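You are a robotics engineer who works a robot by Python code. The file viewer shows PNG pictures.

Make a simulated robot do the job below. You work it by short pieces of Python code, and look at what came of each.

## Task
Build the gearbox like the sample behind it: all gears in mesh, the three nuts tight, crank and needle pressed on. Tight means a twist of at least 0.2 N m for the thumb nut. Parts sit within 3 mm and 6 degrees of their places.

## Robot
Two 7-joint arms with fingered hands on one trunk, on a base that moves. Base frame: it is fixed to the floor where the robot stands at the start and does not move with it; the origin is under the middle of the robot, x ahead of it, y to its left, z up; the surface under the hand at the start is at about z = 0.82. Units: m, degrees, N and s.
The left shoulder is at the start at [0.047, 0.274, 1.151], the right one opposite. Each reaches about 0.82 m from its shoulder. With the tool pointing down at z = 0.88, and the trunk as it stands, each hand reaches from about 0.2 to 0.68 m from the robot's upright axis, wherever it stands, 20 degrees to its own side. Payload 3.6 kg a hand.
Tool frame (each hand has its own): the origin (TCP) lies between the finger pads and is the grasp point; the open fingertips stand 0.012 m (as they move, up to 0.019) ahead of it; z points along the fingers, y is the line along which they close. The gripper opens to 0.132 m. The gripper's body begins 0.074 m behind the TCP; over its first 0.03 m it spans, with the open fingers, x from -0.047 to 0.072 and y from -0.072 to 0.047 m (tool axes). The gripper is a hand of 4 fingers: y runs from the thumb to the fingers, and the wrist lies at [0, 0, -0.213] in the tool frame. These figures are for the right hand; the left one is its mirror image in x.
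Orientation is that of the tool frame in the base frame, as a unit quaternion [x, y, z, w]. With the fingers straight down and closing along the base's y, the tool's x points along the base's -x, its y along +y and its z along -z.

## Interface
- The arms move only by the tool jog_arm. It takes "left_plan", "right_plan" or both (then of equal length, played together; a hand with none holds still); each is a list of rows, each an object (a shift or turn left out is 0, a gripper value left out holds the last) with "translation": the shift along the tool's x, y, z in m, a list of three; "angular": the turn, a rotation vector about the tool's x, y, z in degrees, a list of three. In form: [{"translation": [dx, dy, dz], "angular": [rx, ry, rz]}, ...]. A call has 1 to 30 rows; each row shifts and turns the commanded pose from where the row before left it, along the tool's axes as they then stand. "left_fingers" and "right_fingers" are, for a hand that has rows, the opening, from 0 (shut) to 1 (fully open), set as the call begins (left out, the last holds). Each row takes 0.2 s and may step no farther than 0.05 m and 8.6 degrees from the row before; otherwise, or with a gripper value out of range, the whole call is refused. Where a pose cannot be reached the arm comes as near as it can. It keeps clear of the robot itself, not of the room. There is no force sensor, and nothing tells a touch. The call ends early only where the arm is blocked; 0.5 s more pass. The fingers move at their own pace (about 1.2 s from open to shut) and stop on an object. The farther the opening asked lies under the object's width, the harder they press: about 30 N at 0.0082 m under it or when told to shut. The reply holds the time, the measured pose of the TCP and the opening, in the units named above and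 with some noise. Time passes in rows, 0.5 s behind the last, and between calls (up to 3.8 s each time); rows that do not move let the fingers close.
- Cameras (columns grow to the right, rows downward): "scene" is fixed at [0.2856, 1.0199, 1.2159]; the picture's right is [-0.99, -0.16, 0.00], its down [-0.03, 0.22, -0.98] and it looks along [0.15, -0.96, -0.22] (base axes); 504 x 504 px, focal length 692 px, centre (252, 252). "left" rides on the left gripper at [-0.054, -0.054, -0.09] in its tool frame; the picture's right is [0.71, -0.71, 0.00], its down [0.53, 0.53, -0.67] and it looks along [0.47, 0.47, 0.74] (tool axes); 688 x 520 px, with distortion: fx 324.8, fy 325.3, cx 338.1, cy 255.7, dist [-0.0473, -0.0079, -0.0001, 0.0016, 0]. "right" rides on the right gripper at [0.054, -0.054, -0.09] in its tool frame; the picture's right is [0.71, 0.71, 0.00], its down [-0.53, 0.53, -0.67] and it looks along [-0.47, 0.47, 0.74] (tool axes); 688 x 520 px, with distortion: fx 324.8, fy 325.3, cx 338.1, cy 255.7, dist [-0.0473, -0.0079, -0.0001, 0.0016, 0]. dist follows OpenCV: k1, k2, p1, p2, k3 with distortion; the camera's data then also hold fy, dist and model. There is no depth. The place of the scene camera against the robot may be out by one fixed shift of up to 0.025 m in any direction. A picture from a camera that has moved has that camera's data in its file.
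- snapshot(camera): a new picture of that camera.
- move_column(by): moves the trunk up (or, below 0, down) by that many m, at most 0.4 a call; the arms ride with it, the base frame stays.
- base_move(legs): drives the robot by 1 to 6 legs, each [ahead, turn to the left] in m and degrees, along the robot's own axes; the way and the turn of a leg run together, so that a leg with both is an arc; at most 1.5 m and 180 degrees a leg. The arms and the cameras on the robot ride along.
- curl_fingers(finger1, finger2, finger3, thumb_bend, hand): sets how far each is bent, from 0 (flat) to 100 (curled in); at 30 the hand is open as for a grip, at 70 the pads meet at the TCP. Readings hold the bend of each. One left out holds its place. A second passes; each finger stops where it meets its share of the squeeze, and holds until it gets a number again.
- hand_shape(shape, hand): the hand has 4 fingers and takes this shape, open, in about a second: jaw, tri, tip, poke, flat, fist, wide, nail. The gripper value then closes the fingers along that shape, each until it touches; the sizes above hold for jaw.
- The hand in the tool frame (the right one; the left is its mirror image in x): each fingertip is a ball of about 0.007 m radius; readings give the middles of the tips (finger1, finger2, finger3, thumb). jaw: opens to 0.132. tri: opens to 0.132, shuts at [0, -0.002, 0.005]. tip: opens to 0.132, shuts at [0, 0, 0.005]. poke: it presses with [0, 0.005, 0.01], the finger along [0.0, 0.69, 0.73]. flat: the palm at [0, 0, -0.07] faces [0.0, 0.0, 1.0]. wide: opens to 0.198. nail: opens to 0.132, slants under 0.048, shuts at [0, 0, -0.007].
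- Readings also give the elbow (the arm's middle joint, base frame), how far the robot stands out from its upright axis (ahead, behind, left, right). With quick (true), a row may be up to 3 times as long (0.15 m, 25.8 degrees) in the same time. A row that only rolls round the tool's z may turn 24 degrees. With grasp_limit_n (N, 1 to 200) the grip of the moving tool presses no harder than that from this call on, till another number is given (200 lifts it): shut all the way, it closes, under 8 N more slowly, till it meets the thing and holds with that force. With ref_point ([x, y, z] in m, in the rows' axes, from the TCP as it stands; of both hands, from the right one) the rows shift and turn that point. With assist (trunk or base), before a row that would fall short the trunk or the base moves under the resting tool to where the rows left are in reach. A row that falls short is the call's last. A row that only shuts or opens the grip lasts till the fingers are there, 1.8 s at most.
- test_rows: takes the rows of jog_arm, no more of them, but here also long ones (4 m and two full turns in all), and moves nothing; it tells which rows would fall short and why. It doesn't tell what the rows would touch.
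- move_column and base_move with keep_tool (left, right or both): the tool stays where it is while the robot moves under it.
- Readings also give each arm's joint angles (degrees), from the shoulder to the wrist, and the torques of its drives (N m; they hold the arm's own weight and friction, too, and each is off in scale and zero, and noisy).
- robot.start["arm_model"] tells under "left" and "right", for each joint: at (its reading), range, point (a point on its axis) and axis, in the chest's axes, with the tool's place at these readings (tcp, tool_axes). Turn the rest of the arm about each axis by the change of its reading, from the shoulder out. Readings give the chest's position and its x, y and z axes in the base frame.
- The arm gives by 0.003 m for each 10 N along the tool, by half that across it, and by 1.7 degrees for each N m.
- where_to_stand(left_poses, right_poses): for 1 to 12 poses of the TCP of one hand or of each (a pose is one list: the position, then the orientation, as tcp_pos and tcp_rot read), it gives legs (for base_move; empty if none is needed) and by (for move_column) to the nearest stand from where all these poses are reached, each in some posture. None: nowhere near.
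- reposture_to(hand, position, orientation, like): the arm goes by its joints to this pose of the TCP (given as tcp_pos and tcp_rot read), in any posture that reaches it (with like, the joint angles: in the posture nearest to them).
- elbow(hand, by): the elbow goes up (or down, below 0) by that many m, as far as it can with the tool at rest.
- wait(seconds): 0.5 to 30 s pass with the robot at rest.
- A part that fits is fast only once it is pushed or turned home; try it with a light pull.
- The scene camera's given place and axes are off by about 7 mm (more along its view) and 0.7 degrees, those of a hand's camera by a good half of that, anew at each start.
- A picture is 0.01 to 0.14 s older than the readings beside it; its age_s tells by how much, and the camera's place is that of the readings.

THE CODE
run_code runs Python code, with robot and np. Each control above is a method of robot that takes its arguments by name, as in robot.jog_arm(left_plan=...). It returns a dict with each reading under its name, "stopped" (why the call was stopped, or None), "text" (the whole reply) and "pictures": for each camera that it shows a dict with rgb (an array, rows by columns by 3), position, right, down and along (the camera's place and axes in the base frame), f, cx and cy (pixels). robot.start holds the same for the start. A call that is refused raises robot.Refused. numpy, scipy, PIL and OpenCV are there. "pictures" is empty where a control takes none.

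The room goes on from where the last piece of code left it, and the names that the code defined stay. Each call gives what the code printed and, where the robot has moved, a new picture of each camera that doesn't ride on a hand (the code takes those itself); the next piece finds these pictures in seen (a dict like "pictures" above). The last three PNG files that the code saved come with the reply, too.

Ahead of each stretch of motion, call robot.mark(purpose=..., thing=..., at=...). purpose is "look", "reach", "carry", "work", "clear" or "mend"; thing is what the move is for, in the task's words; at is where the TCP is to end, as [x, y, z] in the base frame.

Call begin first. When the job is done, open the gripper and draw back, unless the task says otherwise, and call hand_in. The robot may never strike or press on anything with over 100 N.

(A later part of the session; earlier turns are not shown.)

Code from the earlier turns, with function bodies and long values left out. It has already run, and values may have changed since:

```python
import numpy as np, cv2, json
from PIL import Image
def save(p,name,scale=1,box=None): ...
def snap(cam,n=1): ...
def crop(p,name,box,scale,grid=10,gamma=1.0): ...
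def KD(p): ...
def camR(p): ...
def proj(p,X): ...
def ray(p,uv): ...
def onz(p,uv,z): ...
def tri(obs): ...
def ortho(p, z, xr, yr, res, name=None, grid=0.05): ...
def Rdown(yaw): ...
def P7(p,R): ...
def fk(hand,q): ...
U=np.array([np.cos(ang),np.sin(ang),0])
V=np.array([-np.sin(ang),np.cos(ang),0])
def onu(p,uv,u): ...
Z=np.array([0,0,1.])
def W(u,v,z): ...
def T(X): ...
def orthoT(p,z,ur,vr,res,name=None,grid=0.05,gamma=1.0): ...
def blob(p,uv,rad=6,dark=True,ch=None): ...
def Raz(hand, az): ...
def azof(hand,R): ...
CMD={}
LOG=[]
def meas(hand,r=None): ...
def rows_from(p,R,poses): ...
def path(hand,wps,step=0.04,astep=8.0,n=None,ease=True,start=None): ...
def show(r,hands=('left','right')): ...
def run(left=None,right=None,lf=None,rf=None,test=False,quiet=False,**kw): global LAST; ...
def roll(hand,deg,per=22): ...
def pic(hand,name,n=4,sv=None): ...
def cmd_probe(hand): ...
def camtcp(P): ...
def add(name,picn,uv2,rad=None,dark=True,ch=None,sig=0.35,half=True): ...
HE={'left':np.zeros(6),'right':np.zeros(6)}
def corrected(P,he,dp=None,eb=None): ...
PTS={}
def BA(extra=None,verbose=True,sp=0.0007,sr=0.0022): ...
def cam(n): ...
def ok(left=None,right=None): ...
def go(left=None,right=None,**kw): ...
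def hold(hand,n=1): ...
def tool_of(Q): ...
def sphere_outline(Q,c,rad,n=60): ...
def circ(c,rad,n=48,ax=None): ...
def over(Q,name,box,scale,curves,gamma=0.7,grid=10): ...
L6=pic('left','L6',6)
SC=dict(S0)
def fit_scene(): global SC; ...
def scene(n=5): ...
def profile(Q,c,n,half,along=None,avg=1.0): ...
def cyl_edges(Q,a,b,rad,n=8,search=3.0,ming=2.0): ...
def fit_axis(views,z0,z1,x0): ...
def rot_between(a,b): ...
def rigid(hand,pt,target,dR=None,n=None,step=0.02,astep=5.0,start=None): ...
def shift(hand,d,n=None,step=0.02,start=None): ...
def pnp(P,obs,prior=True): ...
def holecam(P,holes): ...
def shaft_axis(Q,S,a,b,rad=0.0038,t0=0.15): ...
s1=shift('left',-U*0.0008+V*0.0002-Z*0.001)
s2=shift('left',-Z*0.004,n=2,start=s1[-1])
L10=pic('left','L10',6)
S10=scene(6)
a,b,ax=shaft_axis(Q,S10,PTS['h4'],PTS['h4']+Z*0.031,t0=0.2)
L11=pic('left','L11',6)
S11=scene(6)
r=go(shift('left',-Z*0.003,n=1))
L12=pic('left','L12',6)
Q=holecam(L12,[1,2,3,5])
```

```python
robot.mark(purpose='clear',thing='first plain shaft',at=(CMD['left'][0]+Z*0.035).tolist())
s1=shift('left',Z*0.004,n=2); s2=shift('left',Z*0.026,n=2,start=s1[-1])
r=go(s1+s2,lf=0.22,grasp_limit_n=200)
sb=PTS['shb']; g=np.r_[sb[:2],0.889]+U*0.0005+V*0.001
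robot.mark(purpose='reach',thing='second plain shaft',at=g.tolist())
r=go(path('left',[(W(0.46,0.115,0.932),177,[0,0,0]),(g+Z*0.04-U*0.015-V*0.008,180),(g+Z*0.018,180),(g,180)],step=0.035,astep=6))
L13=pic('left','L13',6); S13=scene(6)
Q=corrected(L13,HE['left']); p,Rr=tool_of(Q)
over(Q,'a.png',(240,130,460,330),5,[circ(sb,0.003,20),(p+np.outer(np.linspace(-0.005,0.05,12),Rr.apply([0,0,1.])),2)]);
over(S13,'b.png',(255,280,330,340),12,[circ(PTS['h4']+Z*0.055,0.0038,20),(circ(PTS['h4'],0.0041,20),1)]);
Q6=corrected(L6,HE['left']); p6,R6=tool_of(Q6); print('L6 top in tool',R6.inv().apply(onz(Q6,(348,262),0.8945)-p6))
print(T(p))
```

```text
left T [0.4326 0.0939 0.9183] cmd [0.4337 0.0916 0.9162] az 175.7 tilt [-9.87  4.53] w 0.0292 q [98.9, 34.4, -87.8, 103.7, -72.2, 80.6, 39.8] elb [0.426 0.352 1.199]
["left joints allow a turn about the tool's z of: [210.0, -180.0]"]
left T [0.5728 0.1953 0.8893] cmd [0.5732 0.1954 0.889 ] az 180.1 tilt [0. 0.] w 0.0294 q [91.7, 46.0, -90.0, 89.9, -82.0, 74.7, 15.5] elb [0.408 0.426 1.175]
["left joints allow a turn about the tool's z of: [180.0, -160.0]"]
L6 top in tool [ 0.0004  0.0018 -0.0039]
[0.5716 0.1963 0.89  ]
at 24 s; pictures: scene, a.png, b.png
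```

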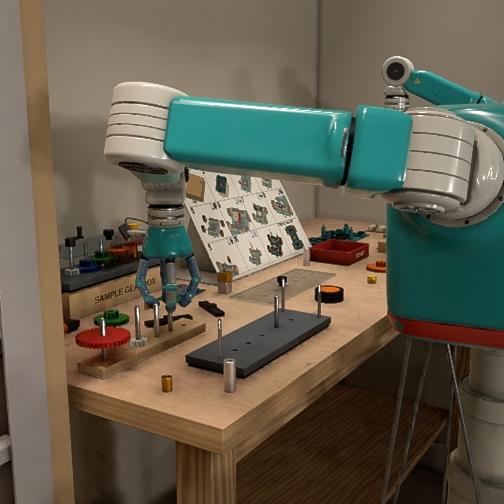

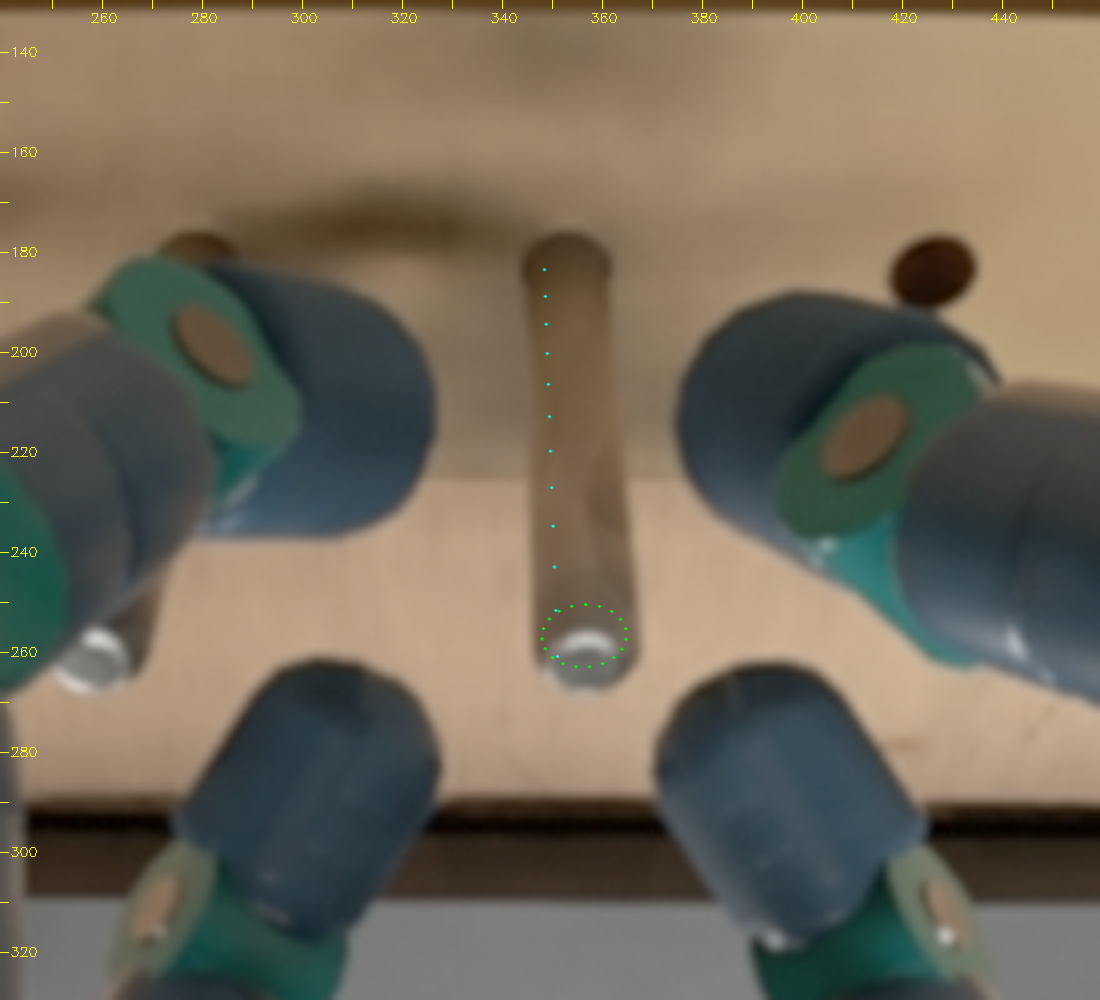

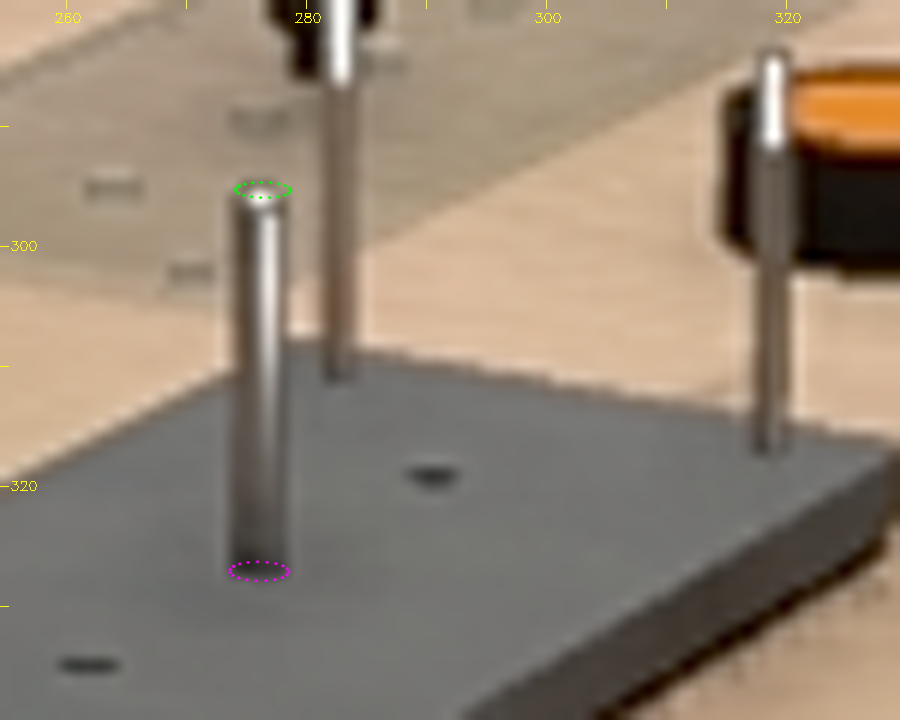

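```python
r=go(shift('left',-V*0.0018))
r=run(hold('left',1),lf=0.003/0.132)
print(r['left_fingertips'],r['left_bend'],r['t'])
L14=pic('left','L14',4); a1=crop(L14,'a.png',(280,150,420,310),4,gamma=0.7)
robot.mark(purpose='carry',thing='second plain shaft',at=W(0.428,0.1407,0.893).tolist())
r=go(shift('left',Z*0.024,n=2))
print(r['left_fingertips'],r['left_bend'],r['t'])
L15=pic('left','L15',4); a2=crop(L15,'a.png',(280,150,420,310),4,gamma=0.7); S15=scene(4); 
Image.fromarray(np.hstack([a1,a2])).save('a.png'); crop(S15,'b.png',(130,260,210,350),9);
```

```text
left T [0.5711 0.1931 0.8895] cmd [0.5732 0.1936 0.889 ] az 180.3 tilt [ 0.06 -0.1 ] w 0.0294 q [91.8, 45.7, -90.1, 89.9, -82.1, 74.7, 15.8] elb [0.41  0.42  1.177]
["left joints allow a turn about the tool's z of: [180.0, -160.0]"]
left T [0.5711 0.1932 0.8895] cmd [0.5732 0.1936 0.889 ] az 180.3 tilt [ 0.06 -0.1 ] w 0.007 q [91.7, 45.7, -90.1, 89.9, -82.1, 74.7, 15.8] elb [0.41  0.42  1.177]
["left joints allow a turn about the tool's z of: [180.0, -160.0]"]
[[-0.0094, 0.0008, 0.0041], [-0.0008, 0.0078, 0.0045], [0.0077, -0.0001, 0.0047], [-0.0003, -0.0078, 0.0042]] [70.0, 70.0, 70.0, 68.0] 25.9
left T [0.571  0.193  0.9132] cmd [0.5732 0.1936 0.913 ] az 180.3 tilt [ 0.06 -0.1 ] w 0.0071 q [93.8, 46.8, -88.7, 90.4, -80.2, 77.0, 15.5] elb [0.407 0.428 1.189]
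["left joints allow a turn about the tool's z of: [180.0, -160.0]"]
[[-0.0084, 0.0002, 0.0039], [-0.0008, 0.0078, 0.0045], [0.0077, -0.0001, 0.0047], [-0.0001, -0.0069, 0.0046]] [70.0, 70.0, 70.0, 68.0] 26.8
at 27 s; pictures: scene, a.png, b.png
```

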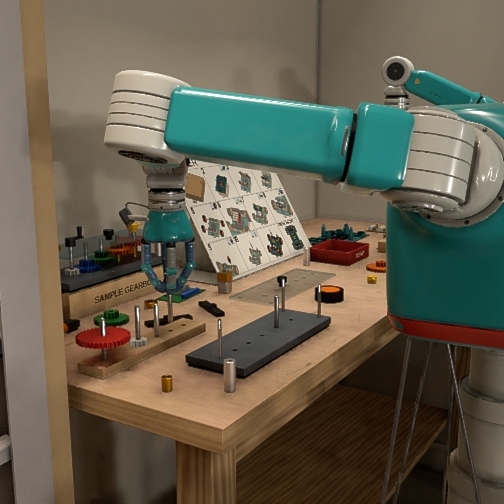

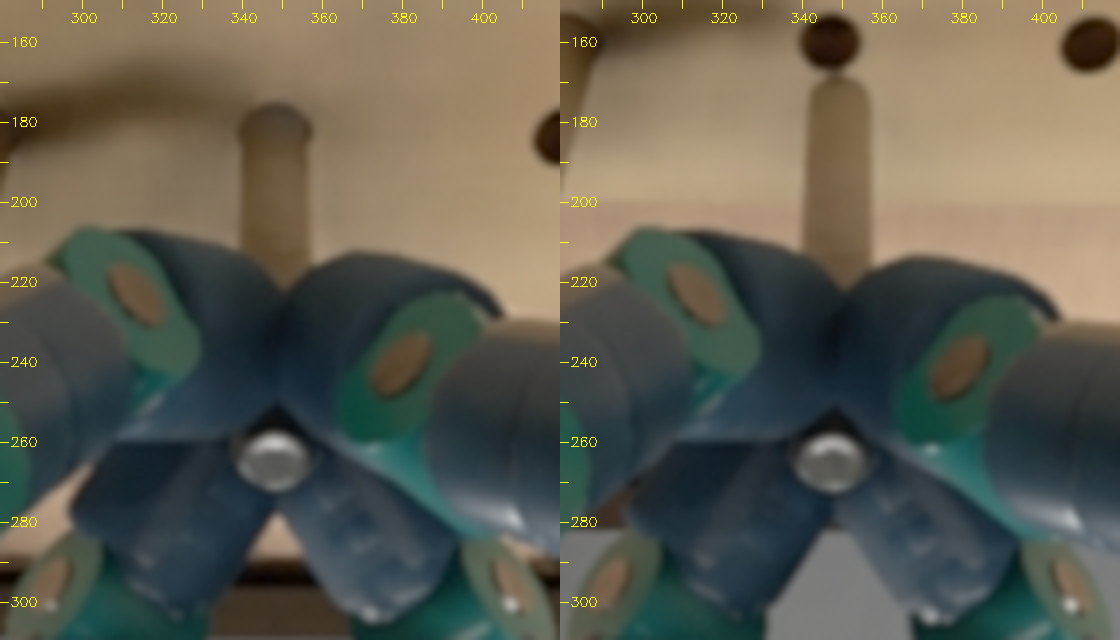

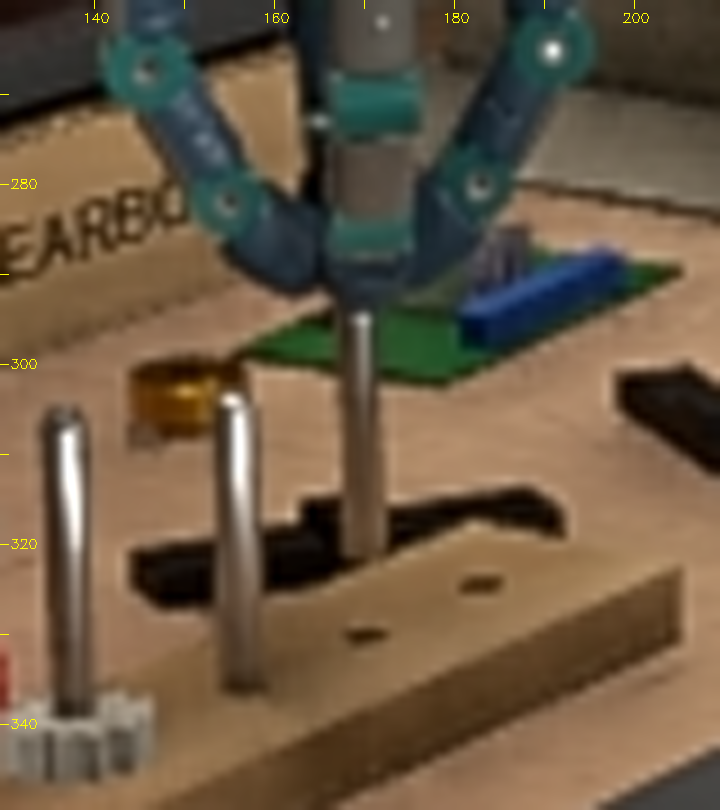

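```python
def cyl_edges_bg(Q,B,a,b,rad,n=10,search=2.5):
    out=[]
    for t in np.linspace(0,1,n):
        X=a+(b-a)*t; c=proj(Q,X)[0]; d=proj(Q,X+(b-a)*0.01)[0]-c; d/=np.linalg.norm(d); nn=np.array([-d[1],d[0]])
        w=rad*Q['f']/((X-Q['position'])@Q['along'])
        s,pf=profile(Q,c,nn,w+search+2,d,0.5); _,pb=profile(B,c,nn,w+search+2,d,0.5)
        gain=np.median(np.r_[pf[:10],pf[-10:]]/np.r_[pb[:10],pb[-10:]],0)
        df=np.linalg.norm(pf-pb*gain,axis=1); e=[]
        for sg in (1,-1):
            dd=df[::sg]; ss=s[::sg]; i=np.argmax(dd>14)
            if i==0: break
            pk=dd[i:i+12].max(); j=np.argmax(dd>pk/2); e.append(ss[j])
        if len(e)==2 and abs((e[1]-e[0])-2*w)<1.2: out.append((c+nn*(e[0]+e[1])/2,(e[1]-e[0])/w*rad,t))
    return out
def shaft_axis(Q,S,B,a,b,rad=0.0038,t0=0.15):
    for it in range(3):
        E1=cyl_edges(Q,a+(b-a)*t0,b,rad,10,4 if it==0 else 2); E2=cyl_edges_bg(S,B,a+(b-a)*t0,b,rad,16)
        a,b,res=fit_axis([(Q,[e[0] for e in E1],0.15),(S,[e[0] for e in E2],0.15)],a[2],b[2],np.r_[a[:2],b[:2]])
    ax=(b-a)/np.linalg.norm(b-a); print('axis',T(a),T(b),'tilt',np.degrees(T(ax)[:2]).round(2),'rms',res.std().round(2),'n',len(E1),len(E2),'d',np.round([np.median([e[1] for e in E1]),np.median([e[1] for e in E2])],5))
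    return a,b,ax
B=scene(4)
h=PTS['h3']; g=np.r_[h[:2],0.9065]+U*0.0015-V*0.0005
r=go(path('left',[(CMD['left'][0]+Z*0.006-U*0.02-V*0.007,180),(g+Z*0.012+U*0.012+V*0.004,180),(g,180)],step=0.035))
L16=pic('left','L16',6); S16=scene(6); Q=holecam(L16,[1,2,5])
a,b,ax=shaft_axis(Q,S16,B,h+Z*0.003,h+Z*0.038); print('off',T(a-h)*1e3, T(tool_of(Q)[0]))
over(Q,'a.png',(300,130,400,280),6,[circ(a,0.0038,30,ax),circ(b,0.0038,30,ax),(circ(h,0.0041),1)]);
over(S16,'b.png',(240,290,290,345),14,[circ(a,0.0038,30,ax),circ(b,0.0038,30,ax),(circ(h,0.0041,20),1)]);
```

```text
left T [0.4281 0.1388 0.9078] cmd [0.4296 0.1402 0.9065] az 180.3 tilt [ 0.06 -0.1 ] w 0.0066 q [97.3, 46.2, -89.9, 120.2, -85.4, 72.9, 46.9] elb [0.404 0.415 1.206]
["left joints allow a turn about the tool's z of: [210.0, -180.0]"]
pnp [0.86 0.28 0.09] [-0.06 -0.    0.02] [[0.14, 0.13], [-0.33, -0.31], [0.03, 0.03]]
axis [0.4288 0.1392 0.8463] [0.4309 0.1399 0.8813] tilt [3.49 1.16] rms 0.98 n 10 9 d [0.0075 0.0072]
off [ 0.6691 -1.5125  3.    ] [0.4281 0.1397 0.9091]
at 29 s; pictures: scene, a.png, b.png
```

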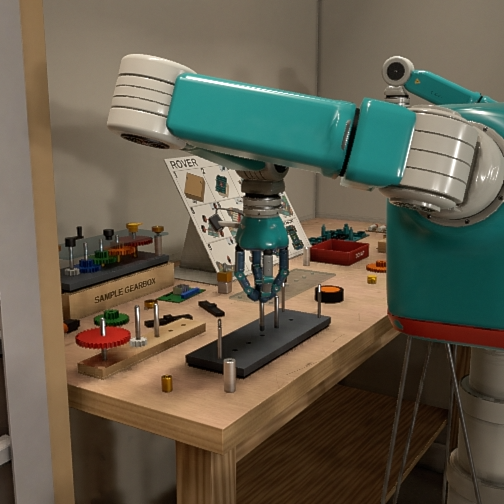

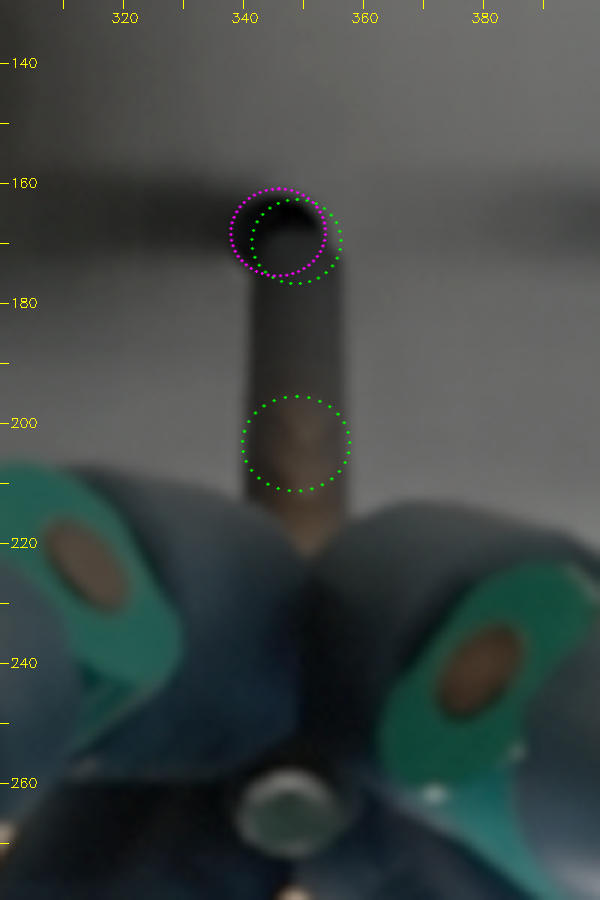

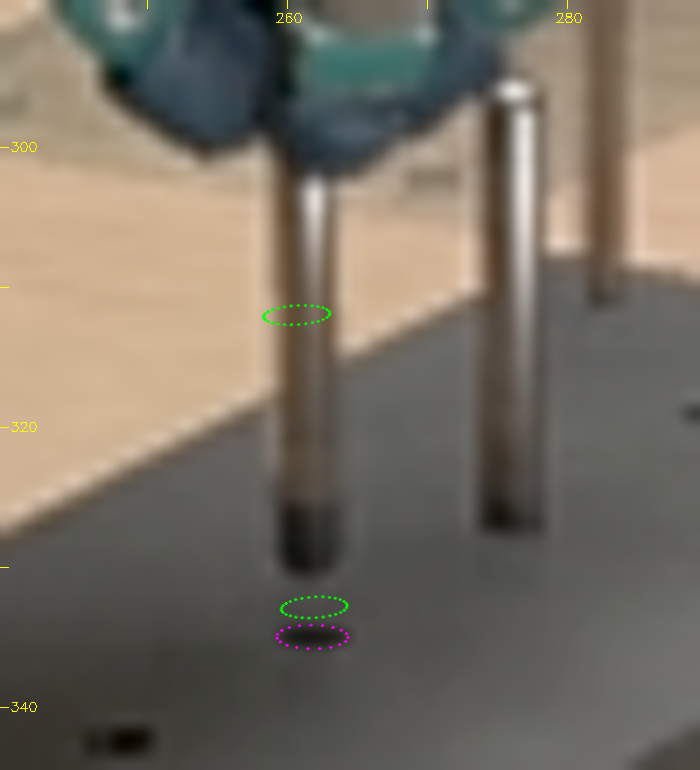

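```python
s1=shift('left',-U*0.0007+V*0.0014-Z*0.004,n=2); s2=shift('left',-Z*0.006,n=2,start=s1[-1])
r=go(s1+s2); print(r['left_fingertips'],r['left_joint torques'])
L17=pic('left','L17',4); S17=scene(4); Q=holecam(L17,[1,2,5]); print(T(tool_of(Q)[0]))
over(Q,'a.png',(300,130,400,280),6,[(circ(h,0.0041),1)]);
over(S17,'b.png',(240,290,290,345),14,[(circ(h,0.0041,20),1)]);
```

```text
left T [0.4266 0.1401 0.898 ] cmd [0.4289 0.1416 0.8965] az 180.3 tilt [ 0.06 -0.1 ] w 0.0066 q [96.2, 45.8, -90.7, 120.4, -87.0, 72.2, 47.4] elb [0.406 0.416 1.201]
["left joints allow a turn about the tool's z of: [220.0, -120.0]"]
[[-0.0084, 0.0002, 0.0039], [-0.0008, 0.0078, 0.0045], [0.0083, -0.0004, 0.0041], [-0.0001, -0.0069, 0.0046]] [9.91, 3.06, 4.96, 0.24, -0.12, 0.04, 0.25]
pnp [ 0.65 -0.09  0.66] [-0.06  0.01  0.01] [[0.05, 0.13], [-0.08, -0.29], [0.03, 0.04]]
[0.4273 0.141  0.8988]
at 30 s; pictures: scene, a.png, b.png
```

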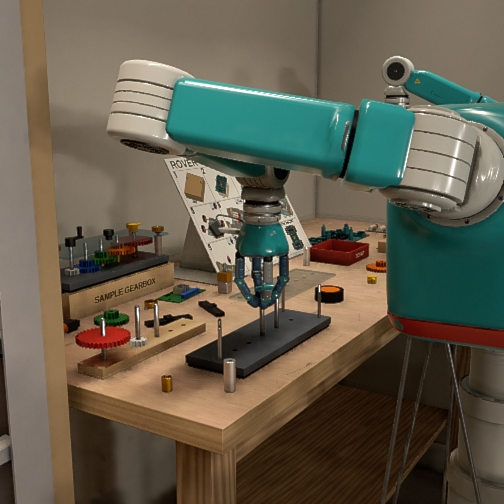

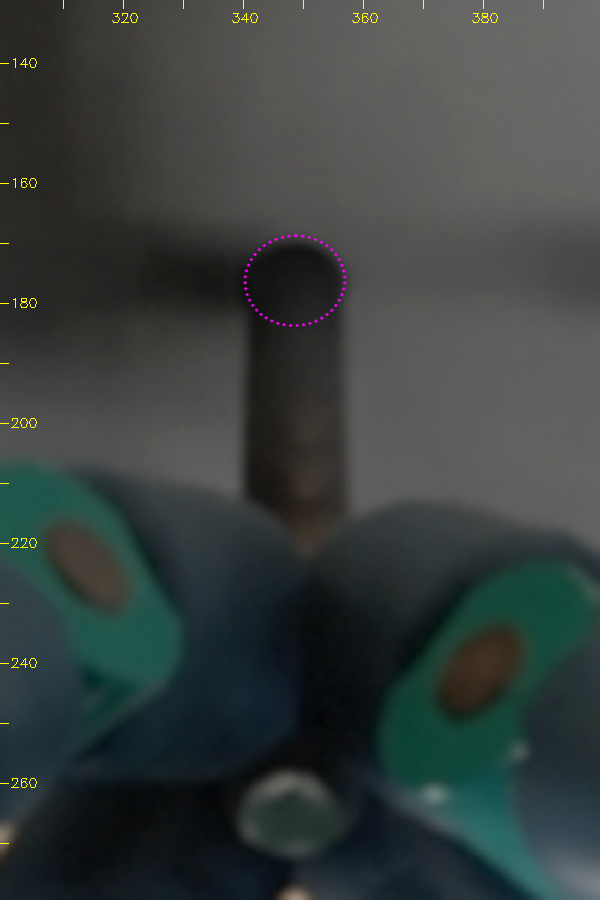

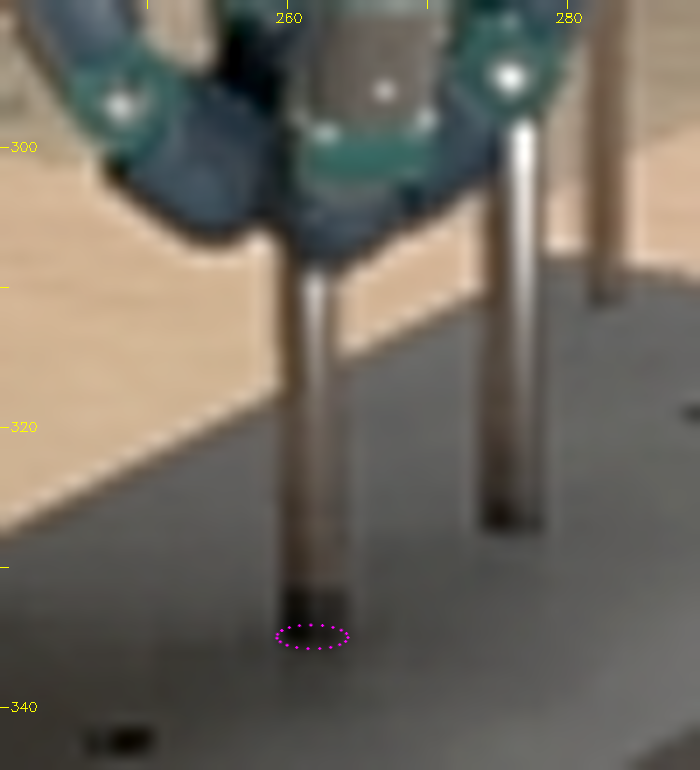

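```python
r=go(shift('left',-Z*0.0095,n=3)); print(r['left_fingertips'],r['left_joint torques'])
assert meas('left')[0][2]<0.8945
robot.mark(purpose='clear',thing='second plain shaft',at=(CMD['left'][0]+Z*0.03).tolist())
s1=shift('left',Z*0.003,n=2); s2=shift('left',Z*0.026,n=2,start=s1[-1])
r=go(s1+s2,lf=0.22)
g=W(0.5732,0.2290,0.889)
robot.mark(purpose='reach',thing='third plain shaft',at=g.tolist())
r=go(path('left',[(W(0.46,0.16,0.928),180),(g+Z*0.035-U*0.015-V*0.008,180),(g+Z*0.016,180),(g,180)],step=0.035,astep=6))
L18=pic('left','L18',4); S18=scene(4)
Q=corrected(L18,HE['left']); p,Rr=tool_of(Q)
over(Q,'a.png',(240,130,460,330),4,[(p+np.outer(np.linspace(-0.005,0.05,12),Rr.apply([0,0,1.])),2)]);
over(S18,'b.png',(235,280,330,350),10,[circ(PTS['h4']+Z*0.055,0.0038,20),circ(PTS['h3']+Z*0.055,0.0038,20)]);
```

```text
left T [0.4277 0.1415 0.89  ] cmd [0.4289 0.1416 0.887 ] az 180.3 tilt [ 0.06 -0.1 ] w 0.0068 q [95.2, 45.4, -91.3, 120.2, -88.3, 71.6, 47.6] elb [0.406 0.416 1.194]
["left joints allow a turn about the tool's z of: [220.0, -120.0]"]
[[-0.0084, 0.0002, 0.0039], [-0.0008, 0.0078, 0.0045], [0.0083, -0.0004, 0.0041], [-0.0001, -0.0069, 0.0046]] [9.17, 3.52, 4.25, 0.82, -0.04, 0.11, 0.18]
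left T [0.4274 0.1414 0.9165] cmd [0.4289 0.1416 0.916 ] az 180.3 tilt [ 0.06 -0.1 ] w 0.0278 q [98.7, 47.1, -89.9, 120.8, -83.9, 72.8, 46.5] elb [0.403 0.419 1.214]
["left joints allow a turn about the tool's z of: [210.0, -180.0]"]
left T [0.5728 0.2278 0.8899] cmd [0.5732 0.229  0.889 ] az 180.1 tilt [0. 0.] w 0.0282 q [90.5, 50.7, -90.1, 91.8, -82.2, 74.5, 12.4] elb [0.399 0.447 1.177]
["left joints allow a turn about the tool's z of: [180.0, -160.0]"]
at 34 s; pictures: scene, a.png, b.png
```

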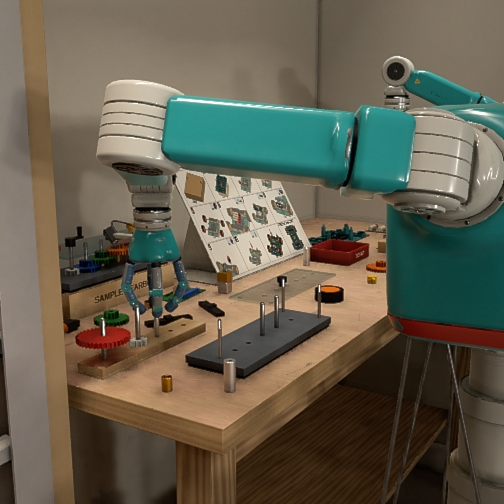

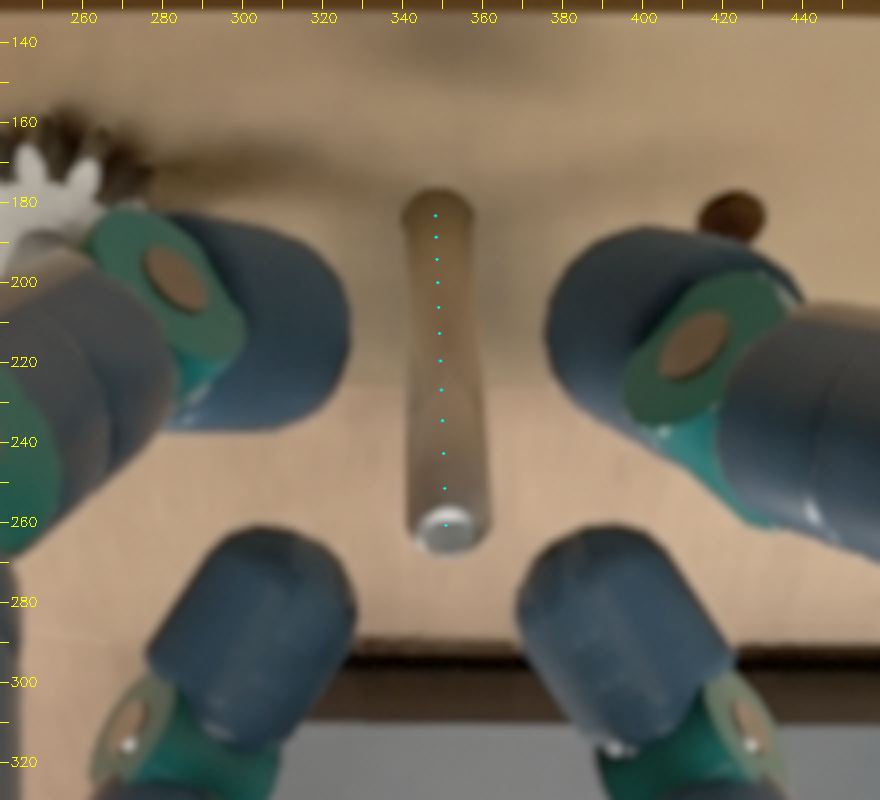

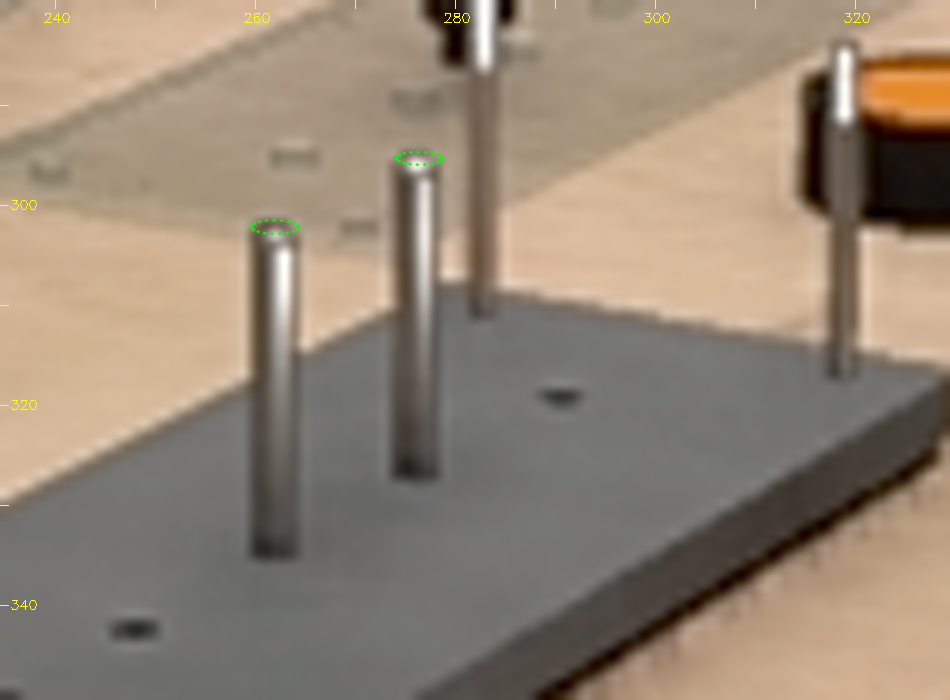

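```python
def vline(views):
    A=[];b=[]
    for Q,uv in views:
        d=ray(Q,uv)[0]; n=np.array([-d[1],d[0]]); n/=np.linalg.norm(n); A.append(n); b.append(n@Q['position'][:2])
    x=np.linalg.lstsq(np.array(A),np.array(b),rcond=None)[0]; return T(np.r_[x,0])[:2],(np.array(A)@x-b).round(4)
print(vline([(cam('L2'),(373,303)),(cam('L2'),(389,480)),(SC,(46,0)),(SC,(67,400)),(cam('L1'),(70,259)),(cam('L1'),(0,346)),(cam('L3'),(60,338)),(cam('L3'),(0,434))]))
r=run(hold('left',1),lf=0.003/0.132,quiet=True); print(r['left_fingertips'],r['left_grip_width'])
B=scene(4)
h=PTS['h2']; g=np.r_[h[:2],0.9045]+U*0.001+V*0.0008
robot.mark(purpose='carry',thing='third plain shaft',at=(g-Z*0.016).tolist())
p0=CMD['left'][0]; up=shift('left',Z*0.02,n=2)
r=go(up+path('left',[(p0+Z*0.03-U*0.02-V*0.007,180),(g+Z*0.012+U*0.012+V*0.004,180),(g,180)],step=0.035,start=up[-1]))
print(r['left_fingertips'])
L19=pic('left','L19',6); S19=scene(6); Q=holecam(L19,[1,5]); print(T(tool_of(Q)[0]),T(h))
a=h+Z*0.004; b=h+Z*0.04
a1=over(Q,'a.png',(300,130,400,280),6,[circ(a,0.0038,30),circ(b,0.0038,30),(circ(h,0.0041),1)]);
over(S19,'b.png',(225,297,275,352),14,[circ(a,0.0038,30),circ(b,0.0038,30),(circ(h,0.0041,20),1)]);
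```

```text
(array([0.5464, 0.447 ]), array([ 0.0002,  0.0005,  0.0012, -0.002 ,  0.0009, -0.0002, -0.0006, -0.0013]))
[[-0.01, -0.0002, 0.006], [-0.0003, 0.0106, 0.0063], [0.0098, 0.0001, 0.0058], [-0.0001, -0.0087, 0.0052]] 0.0042
left T [0.4277 0.1836 0.9054] cmd [0.4292 0.1836 0.9045] az 180.2 tilt [ 0.16 -0.03] w 0.0045 q [95.2, 54.2, -90.6, 124.5, -86.7, 72.5, 43.0] elb [0.385 0.457 1.202]
["left joints allow a turn about the tool's z of: [210.0, -130.0]"]
[[-0.0069, 0.0001, 0.0053], [-0.0004, 0.0097, 0.005], [0.0083, 0.0004, 0.0053], [0.0001, -0.0072, 0.0043]]
pnp [ 0.71 -0.79 -1.14] [-0.1  -0.04 -0.1 ] [[0.01, -0.04], [-0.0, 0.02]]
[0.4286 0.1835 0.9062] [0.4282 0.1828 0.8434]
at 37 s; pictures: scene, a.png, b.png
```

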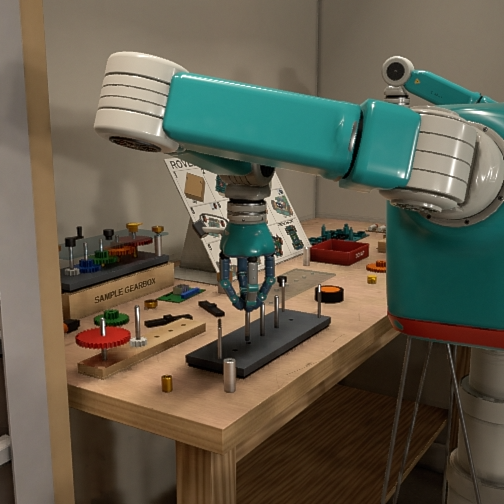

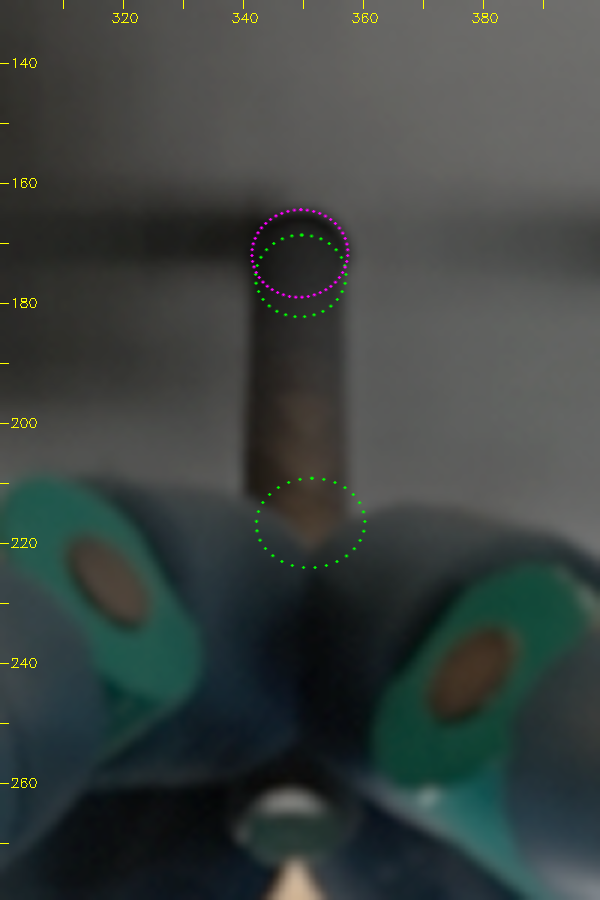

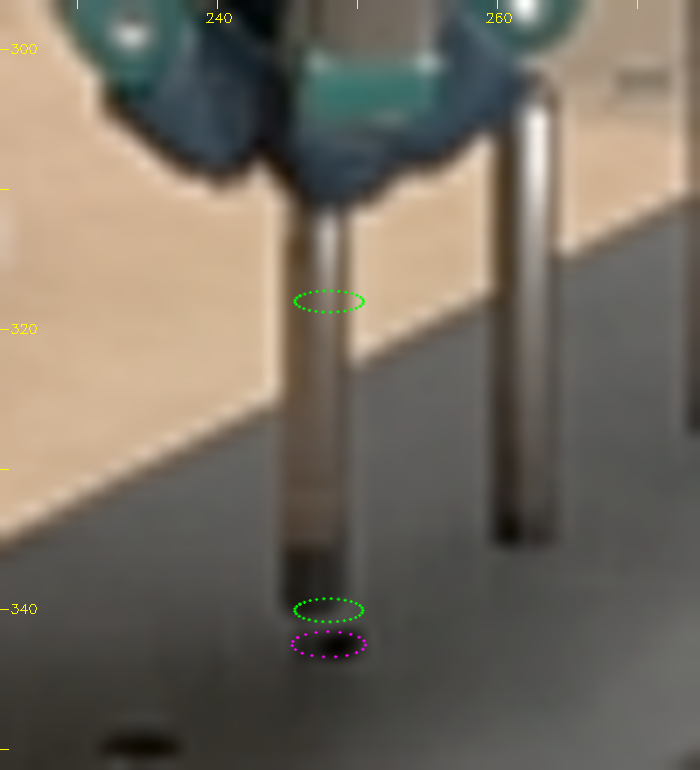

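```python
s1=shift('left',-U*0.0014-V*0.0001-Z*0.002,n=1); s2=shift('left',-Z*0.006,n=2,start=s1[-1])
r=go(s1+s2); print(r['left_fingertips'],r['left_joint torques'])
L20=pic('left','L20',4); S20=scene(4); Q=holecam(L20,[1,5]); print(T(tool_of(Q)[0]))
a1=over(Q,'a.png',(300,130,400,280),4,[(circ(h,0.0041),1)]);
a2=over(S20,'b.png',(225,302,275,352),12,[(circ(h,0.0041,20),1)]);
import os
def side(name,*ims):
    H=max(i.shape[0] for i in ims); Image.fromarray(np.hstack([np.pad(i,((0,H-i.shape[0]),(0,4),(0,0))) for i in ims])).save(name)
os.remove('b.png'); side('a.png',a1,a2)
```

```text
left T [0.4261 0.1822 0.8981] cmd [0.4278 0.1835 0.8965] az 180.3 tilt [ 0.06 -0.1 ] w 0.0045 q [94.4, 53.7, -91.1, 124.7, -88.0, 72.0, 43.6] elb [0.39  0.454 1.199]
["left joints allow a turn about the tool's z of: [210.0, -130.0]"]
[[-0.0077, -0.0003, 0.0052], [-0.0004, 0.0097, 0.005], [0.0083, 0.0004, 0.0053], [0.0001, -0.0072, 0.0043]] [9.68, 3.25, 5.02, 0.49, 0.01, 0.14, 0.19]
pnp [-0.29 -0.03  0.63] [-0.05  0.06 -0.07] [[-0.0, -0.01], [0.01, 0.02]]
[0.4269 0.1833 0.898 ]
at 39 s; pictures: scene, a.png
```

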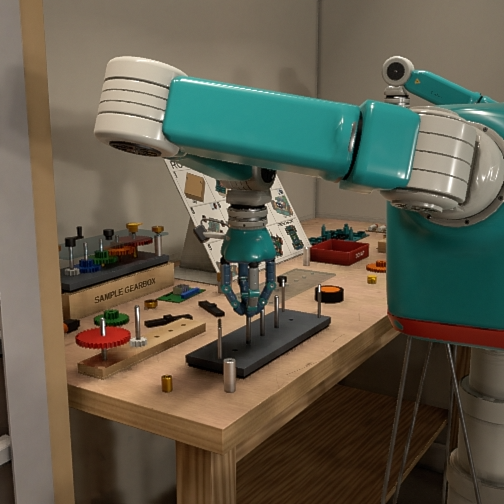

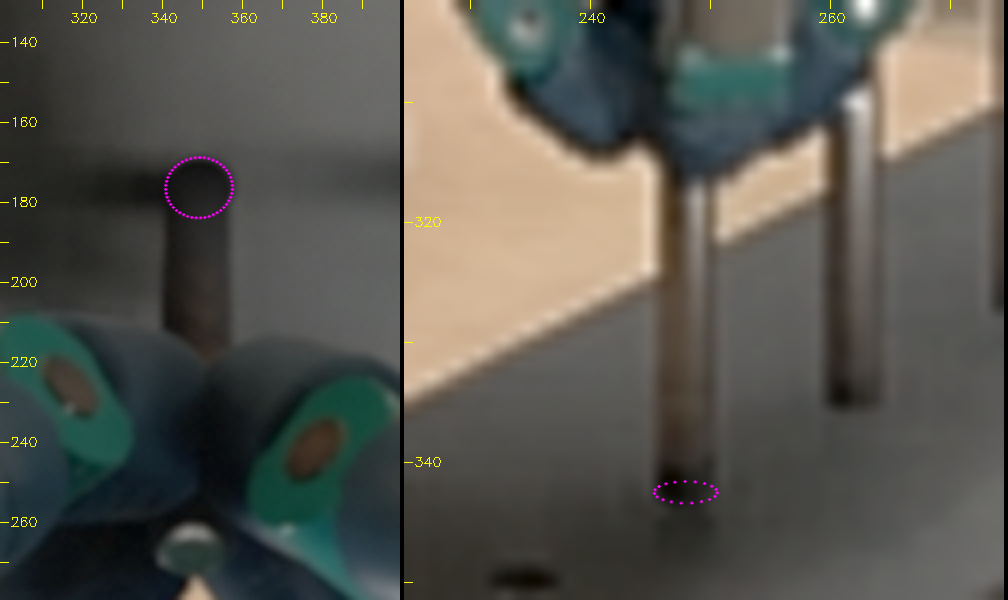

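```python
r=go(shift('left',-Z*0.0095,n=3)); print(r['left_fingertips'],r['left_joint torques'])
assert meas('left')[0][2]<0.8935
robot.mark(purpose='clear',thing='third plain shaft',at=(CMD['left'][0]+Z*0.03).tolist())
s1=shift('left',Z*0.003,n=2); s2=shift('left',Z*0.028,n=2,start=s1[-1])
r=go(s1+s2,lf=0.22,quiet=True)
g=W(0.5735,0.2748,0.897)
robot.mark(purpose='reach',thing='input shaft with the white pinion',at=g.tolist())
r=go(path('left',[(W(0.46,0.20,0.934),180),(g+Z*0.037-U*0.015-V*0.008,180),(g+Z*0.018,180),(g,180)],step=0.035,astep=6))
L21=pic('left','L21',4,'b.png'); S21=scene(4)
Q=corrected(L21,HE['left']); p,Rr=tool_of(Q)
a1=over(Q,'a.png',(280,130,420,310),4,[(p+np.outer(np.linspace(-0.005,0.05,12),Rr.apply([0,0,1.])),2)]);
a2=over(S21,'a.png',(215,280,300,360),9,[circ(PTS['h%d'%i]+Z*0.055,0.0038,20) for i in (2,3,4)]); side('a.png',a1,a2)
```

```text
left T [0.4262 0.1819 0.8901] cmd [0.4278 0.1835 0.887 ] az 180.1 tilt [ 0.16 -0.03] w 0.0055 q [93.5, 53.1, -91.6, 124.5, -89.4, 71.5, 44.0] elb [0.393 0.457 1.193]
["left joints allow a turn about the tool's z of: [210.0, -130.0]"]
[[-0.0083, -0.0008, 0.0042], [-0.0004, 0.0097, 0.005], [0.0083, 0.0004, 0.0053], [0.0001, -0.0072, 0.0043]] [8.58, 2.82, 3.68, 0.89, 0.11, 0.11, 0.18]
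left T [0.5721 0.2746 0.8987] cmd [0.5735 0.2748 0.897 ] az 180.2 tilt [0. 0.] w 0.0294 q [91.2, 57.4, -91.6, 93.8, -80.5, 74.1, 7.5] elb [0.374 0.479 1.189]
["left joints allow a turn about the tool's z of: [180.0, -180.0]"]
at 43 s; pictures: scene, b.png, a.png
```

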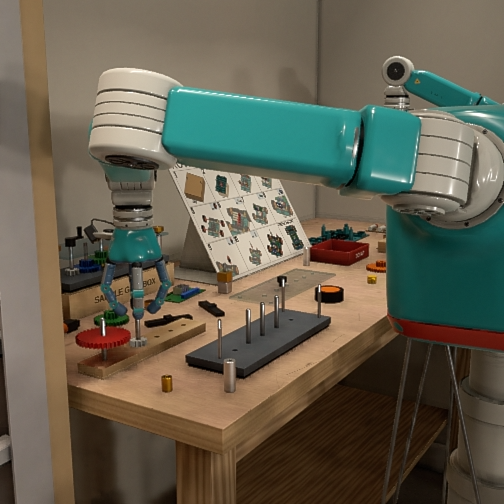

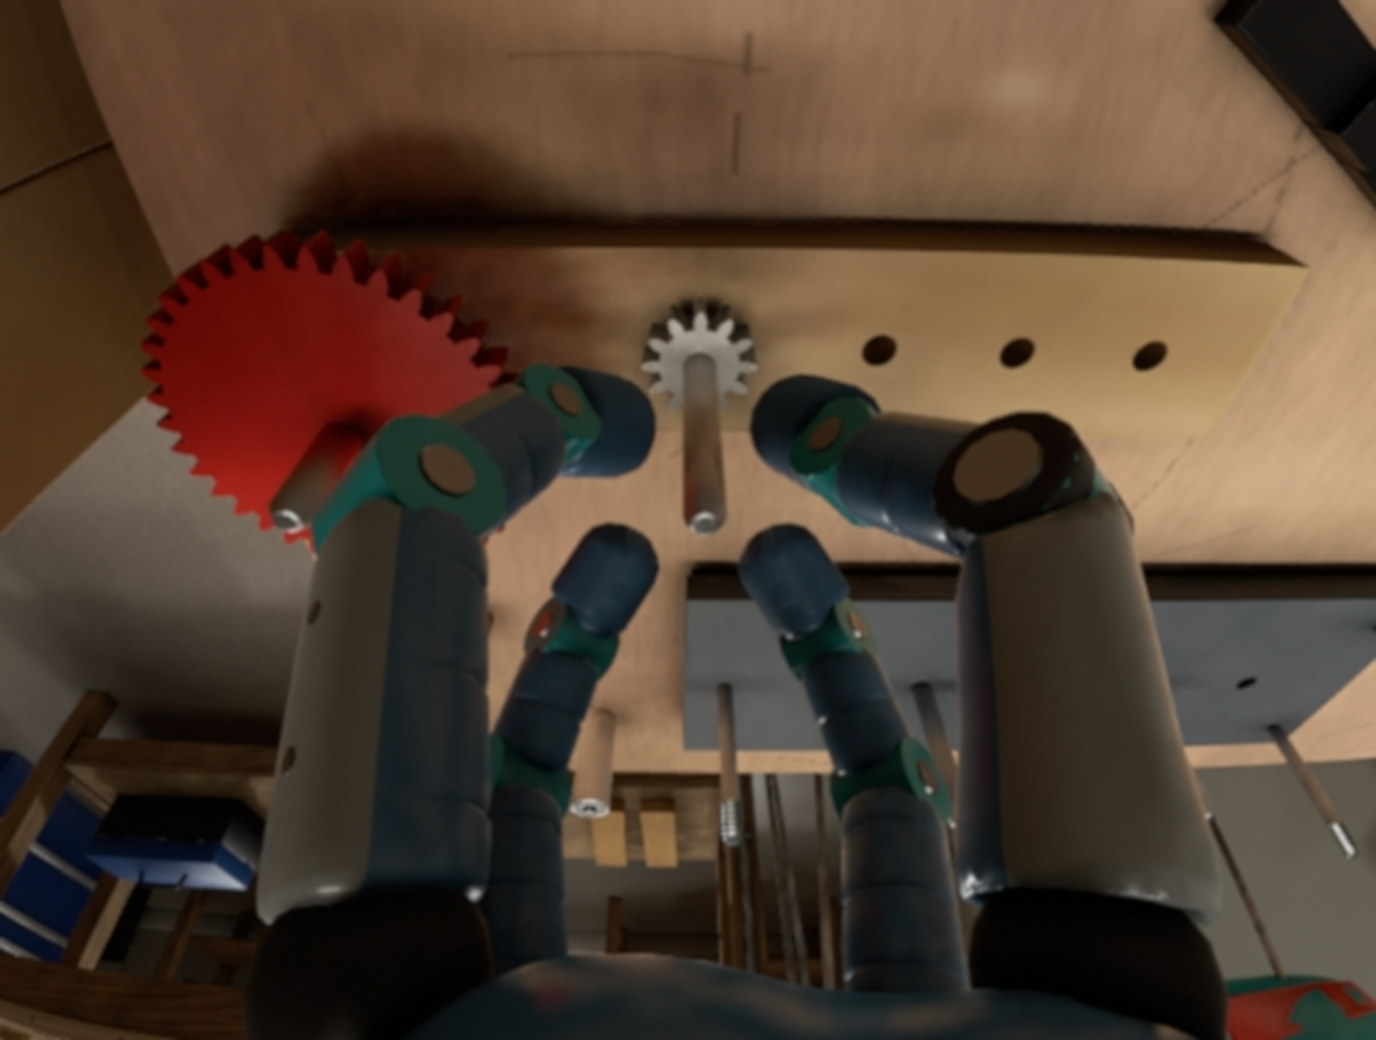

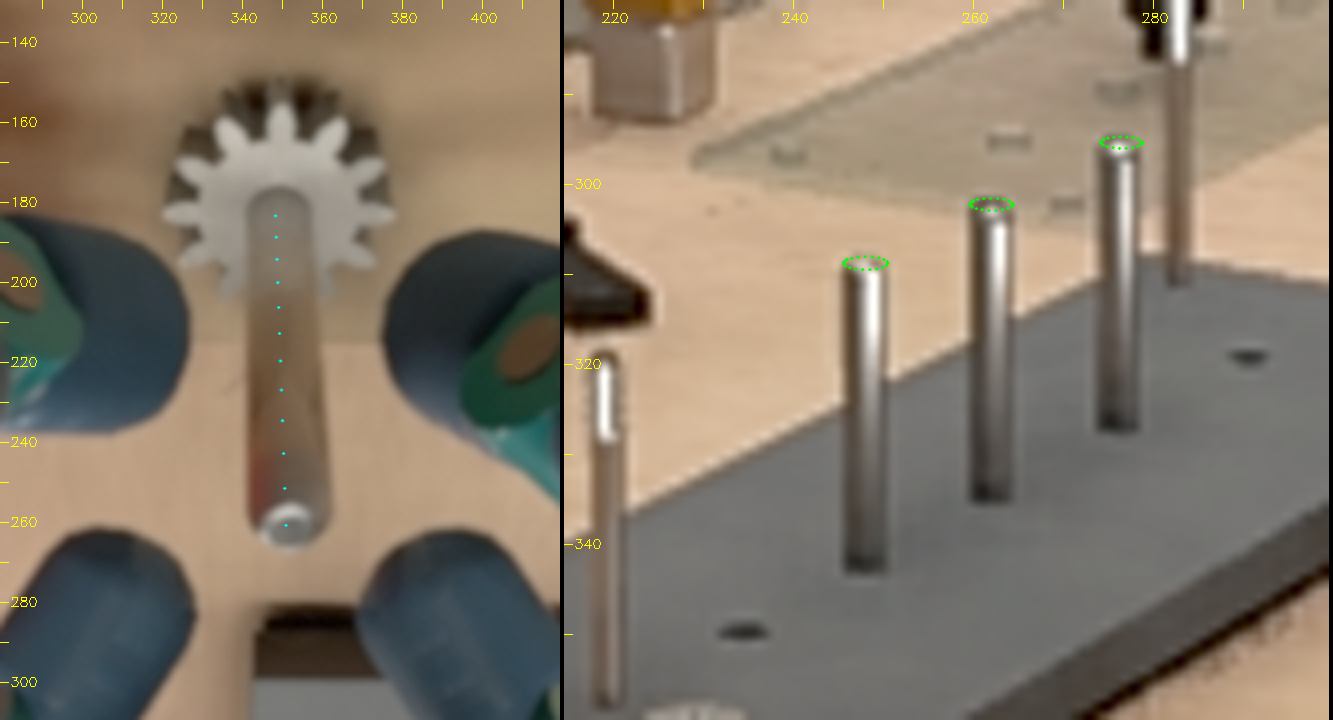

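```python
r=run(hold('left',1),lf=0.003/0.132,quiet=True); print(r['left_fingertips'],r['left_grip_width'])
h=PTS['h1']; g=np.r_[h[:2],0.914]+U*0.0004+V*0.0008
robot.mark(purpose='carry',thing='input shaft with the white pinion',at=(g-Z*0.016).tolist())
p0=CMD['left'][0]; up=shift('left',Z*0.02,n=2)
r=go(up+path('left',[(p0+Z*0.029-U*0.02-V*0.018,180),(g+Z*0.013+U*0.045+V*0.005,180),(g+Z*0.008+U*0.008,180),(g,180)],step=0.035,start=up[-1]))
print(r['left_fingertips'])
L22=pic('left','L22',6); S22=scene(6); Q=holecam(L22,[5]); print(T(tool_of(Q)[0]),T(h))
a=h+Z*0.004; b=h+Z*0.04
a1=over(Q,'a.png',(300,130,400,280),5,[circ(a+Z*0.019,0.0038,30),circ(b,0.0038,30),(circ(h,0.0041),1)]);
a2=over(S22,'a.png',(212,302,262,357),14,[circ(a,0.0038,30),circ(b,0.0038,30),(circ(h,0.0041,20),1)]); side('a.png',a1,a2)
```

```text
[[-0.0076, 0.0004, 0.004], [0.0005, 0.0082, 0.0035], [0.008, -0.0001, 0.004], [-0.0008, -0.0065, 0.0038]] 0.0066
left T [0.4276 0.2193 0.9162] cmd [0.4288 0.2215 0.914 ] az 180.2 tilt [ 0.16 -0.03] w 0.0052 q [94.8, 61.6, -90.8, 127.6, -85.9, 72.7, 38.5] elb [0.364 0.49  1.215]
["left joints allow a turn about the tool's z of: [210.0, -130.0]"]
[[-0.0087, 0.0, 0.0045], [-0.0003, 0.0093, 0.0046], [0.0083, 0.0009, 0.005], [-0.0008, -0.0065, 0.0038]]
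pnp [ 0.02  0.11 -0.1 ] [ 0.01 -0.01 -0.01] [[-0.0, -0.0]]
[0.4274 0.2203 0.9171] [0.4284 0.2207 0.8434]
at 47 s; pictures: scene, a.png
```

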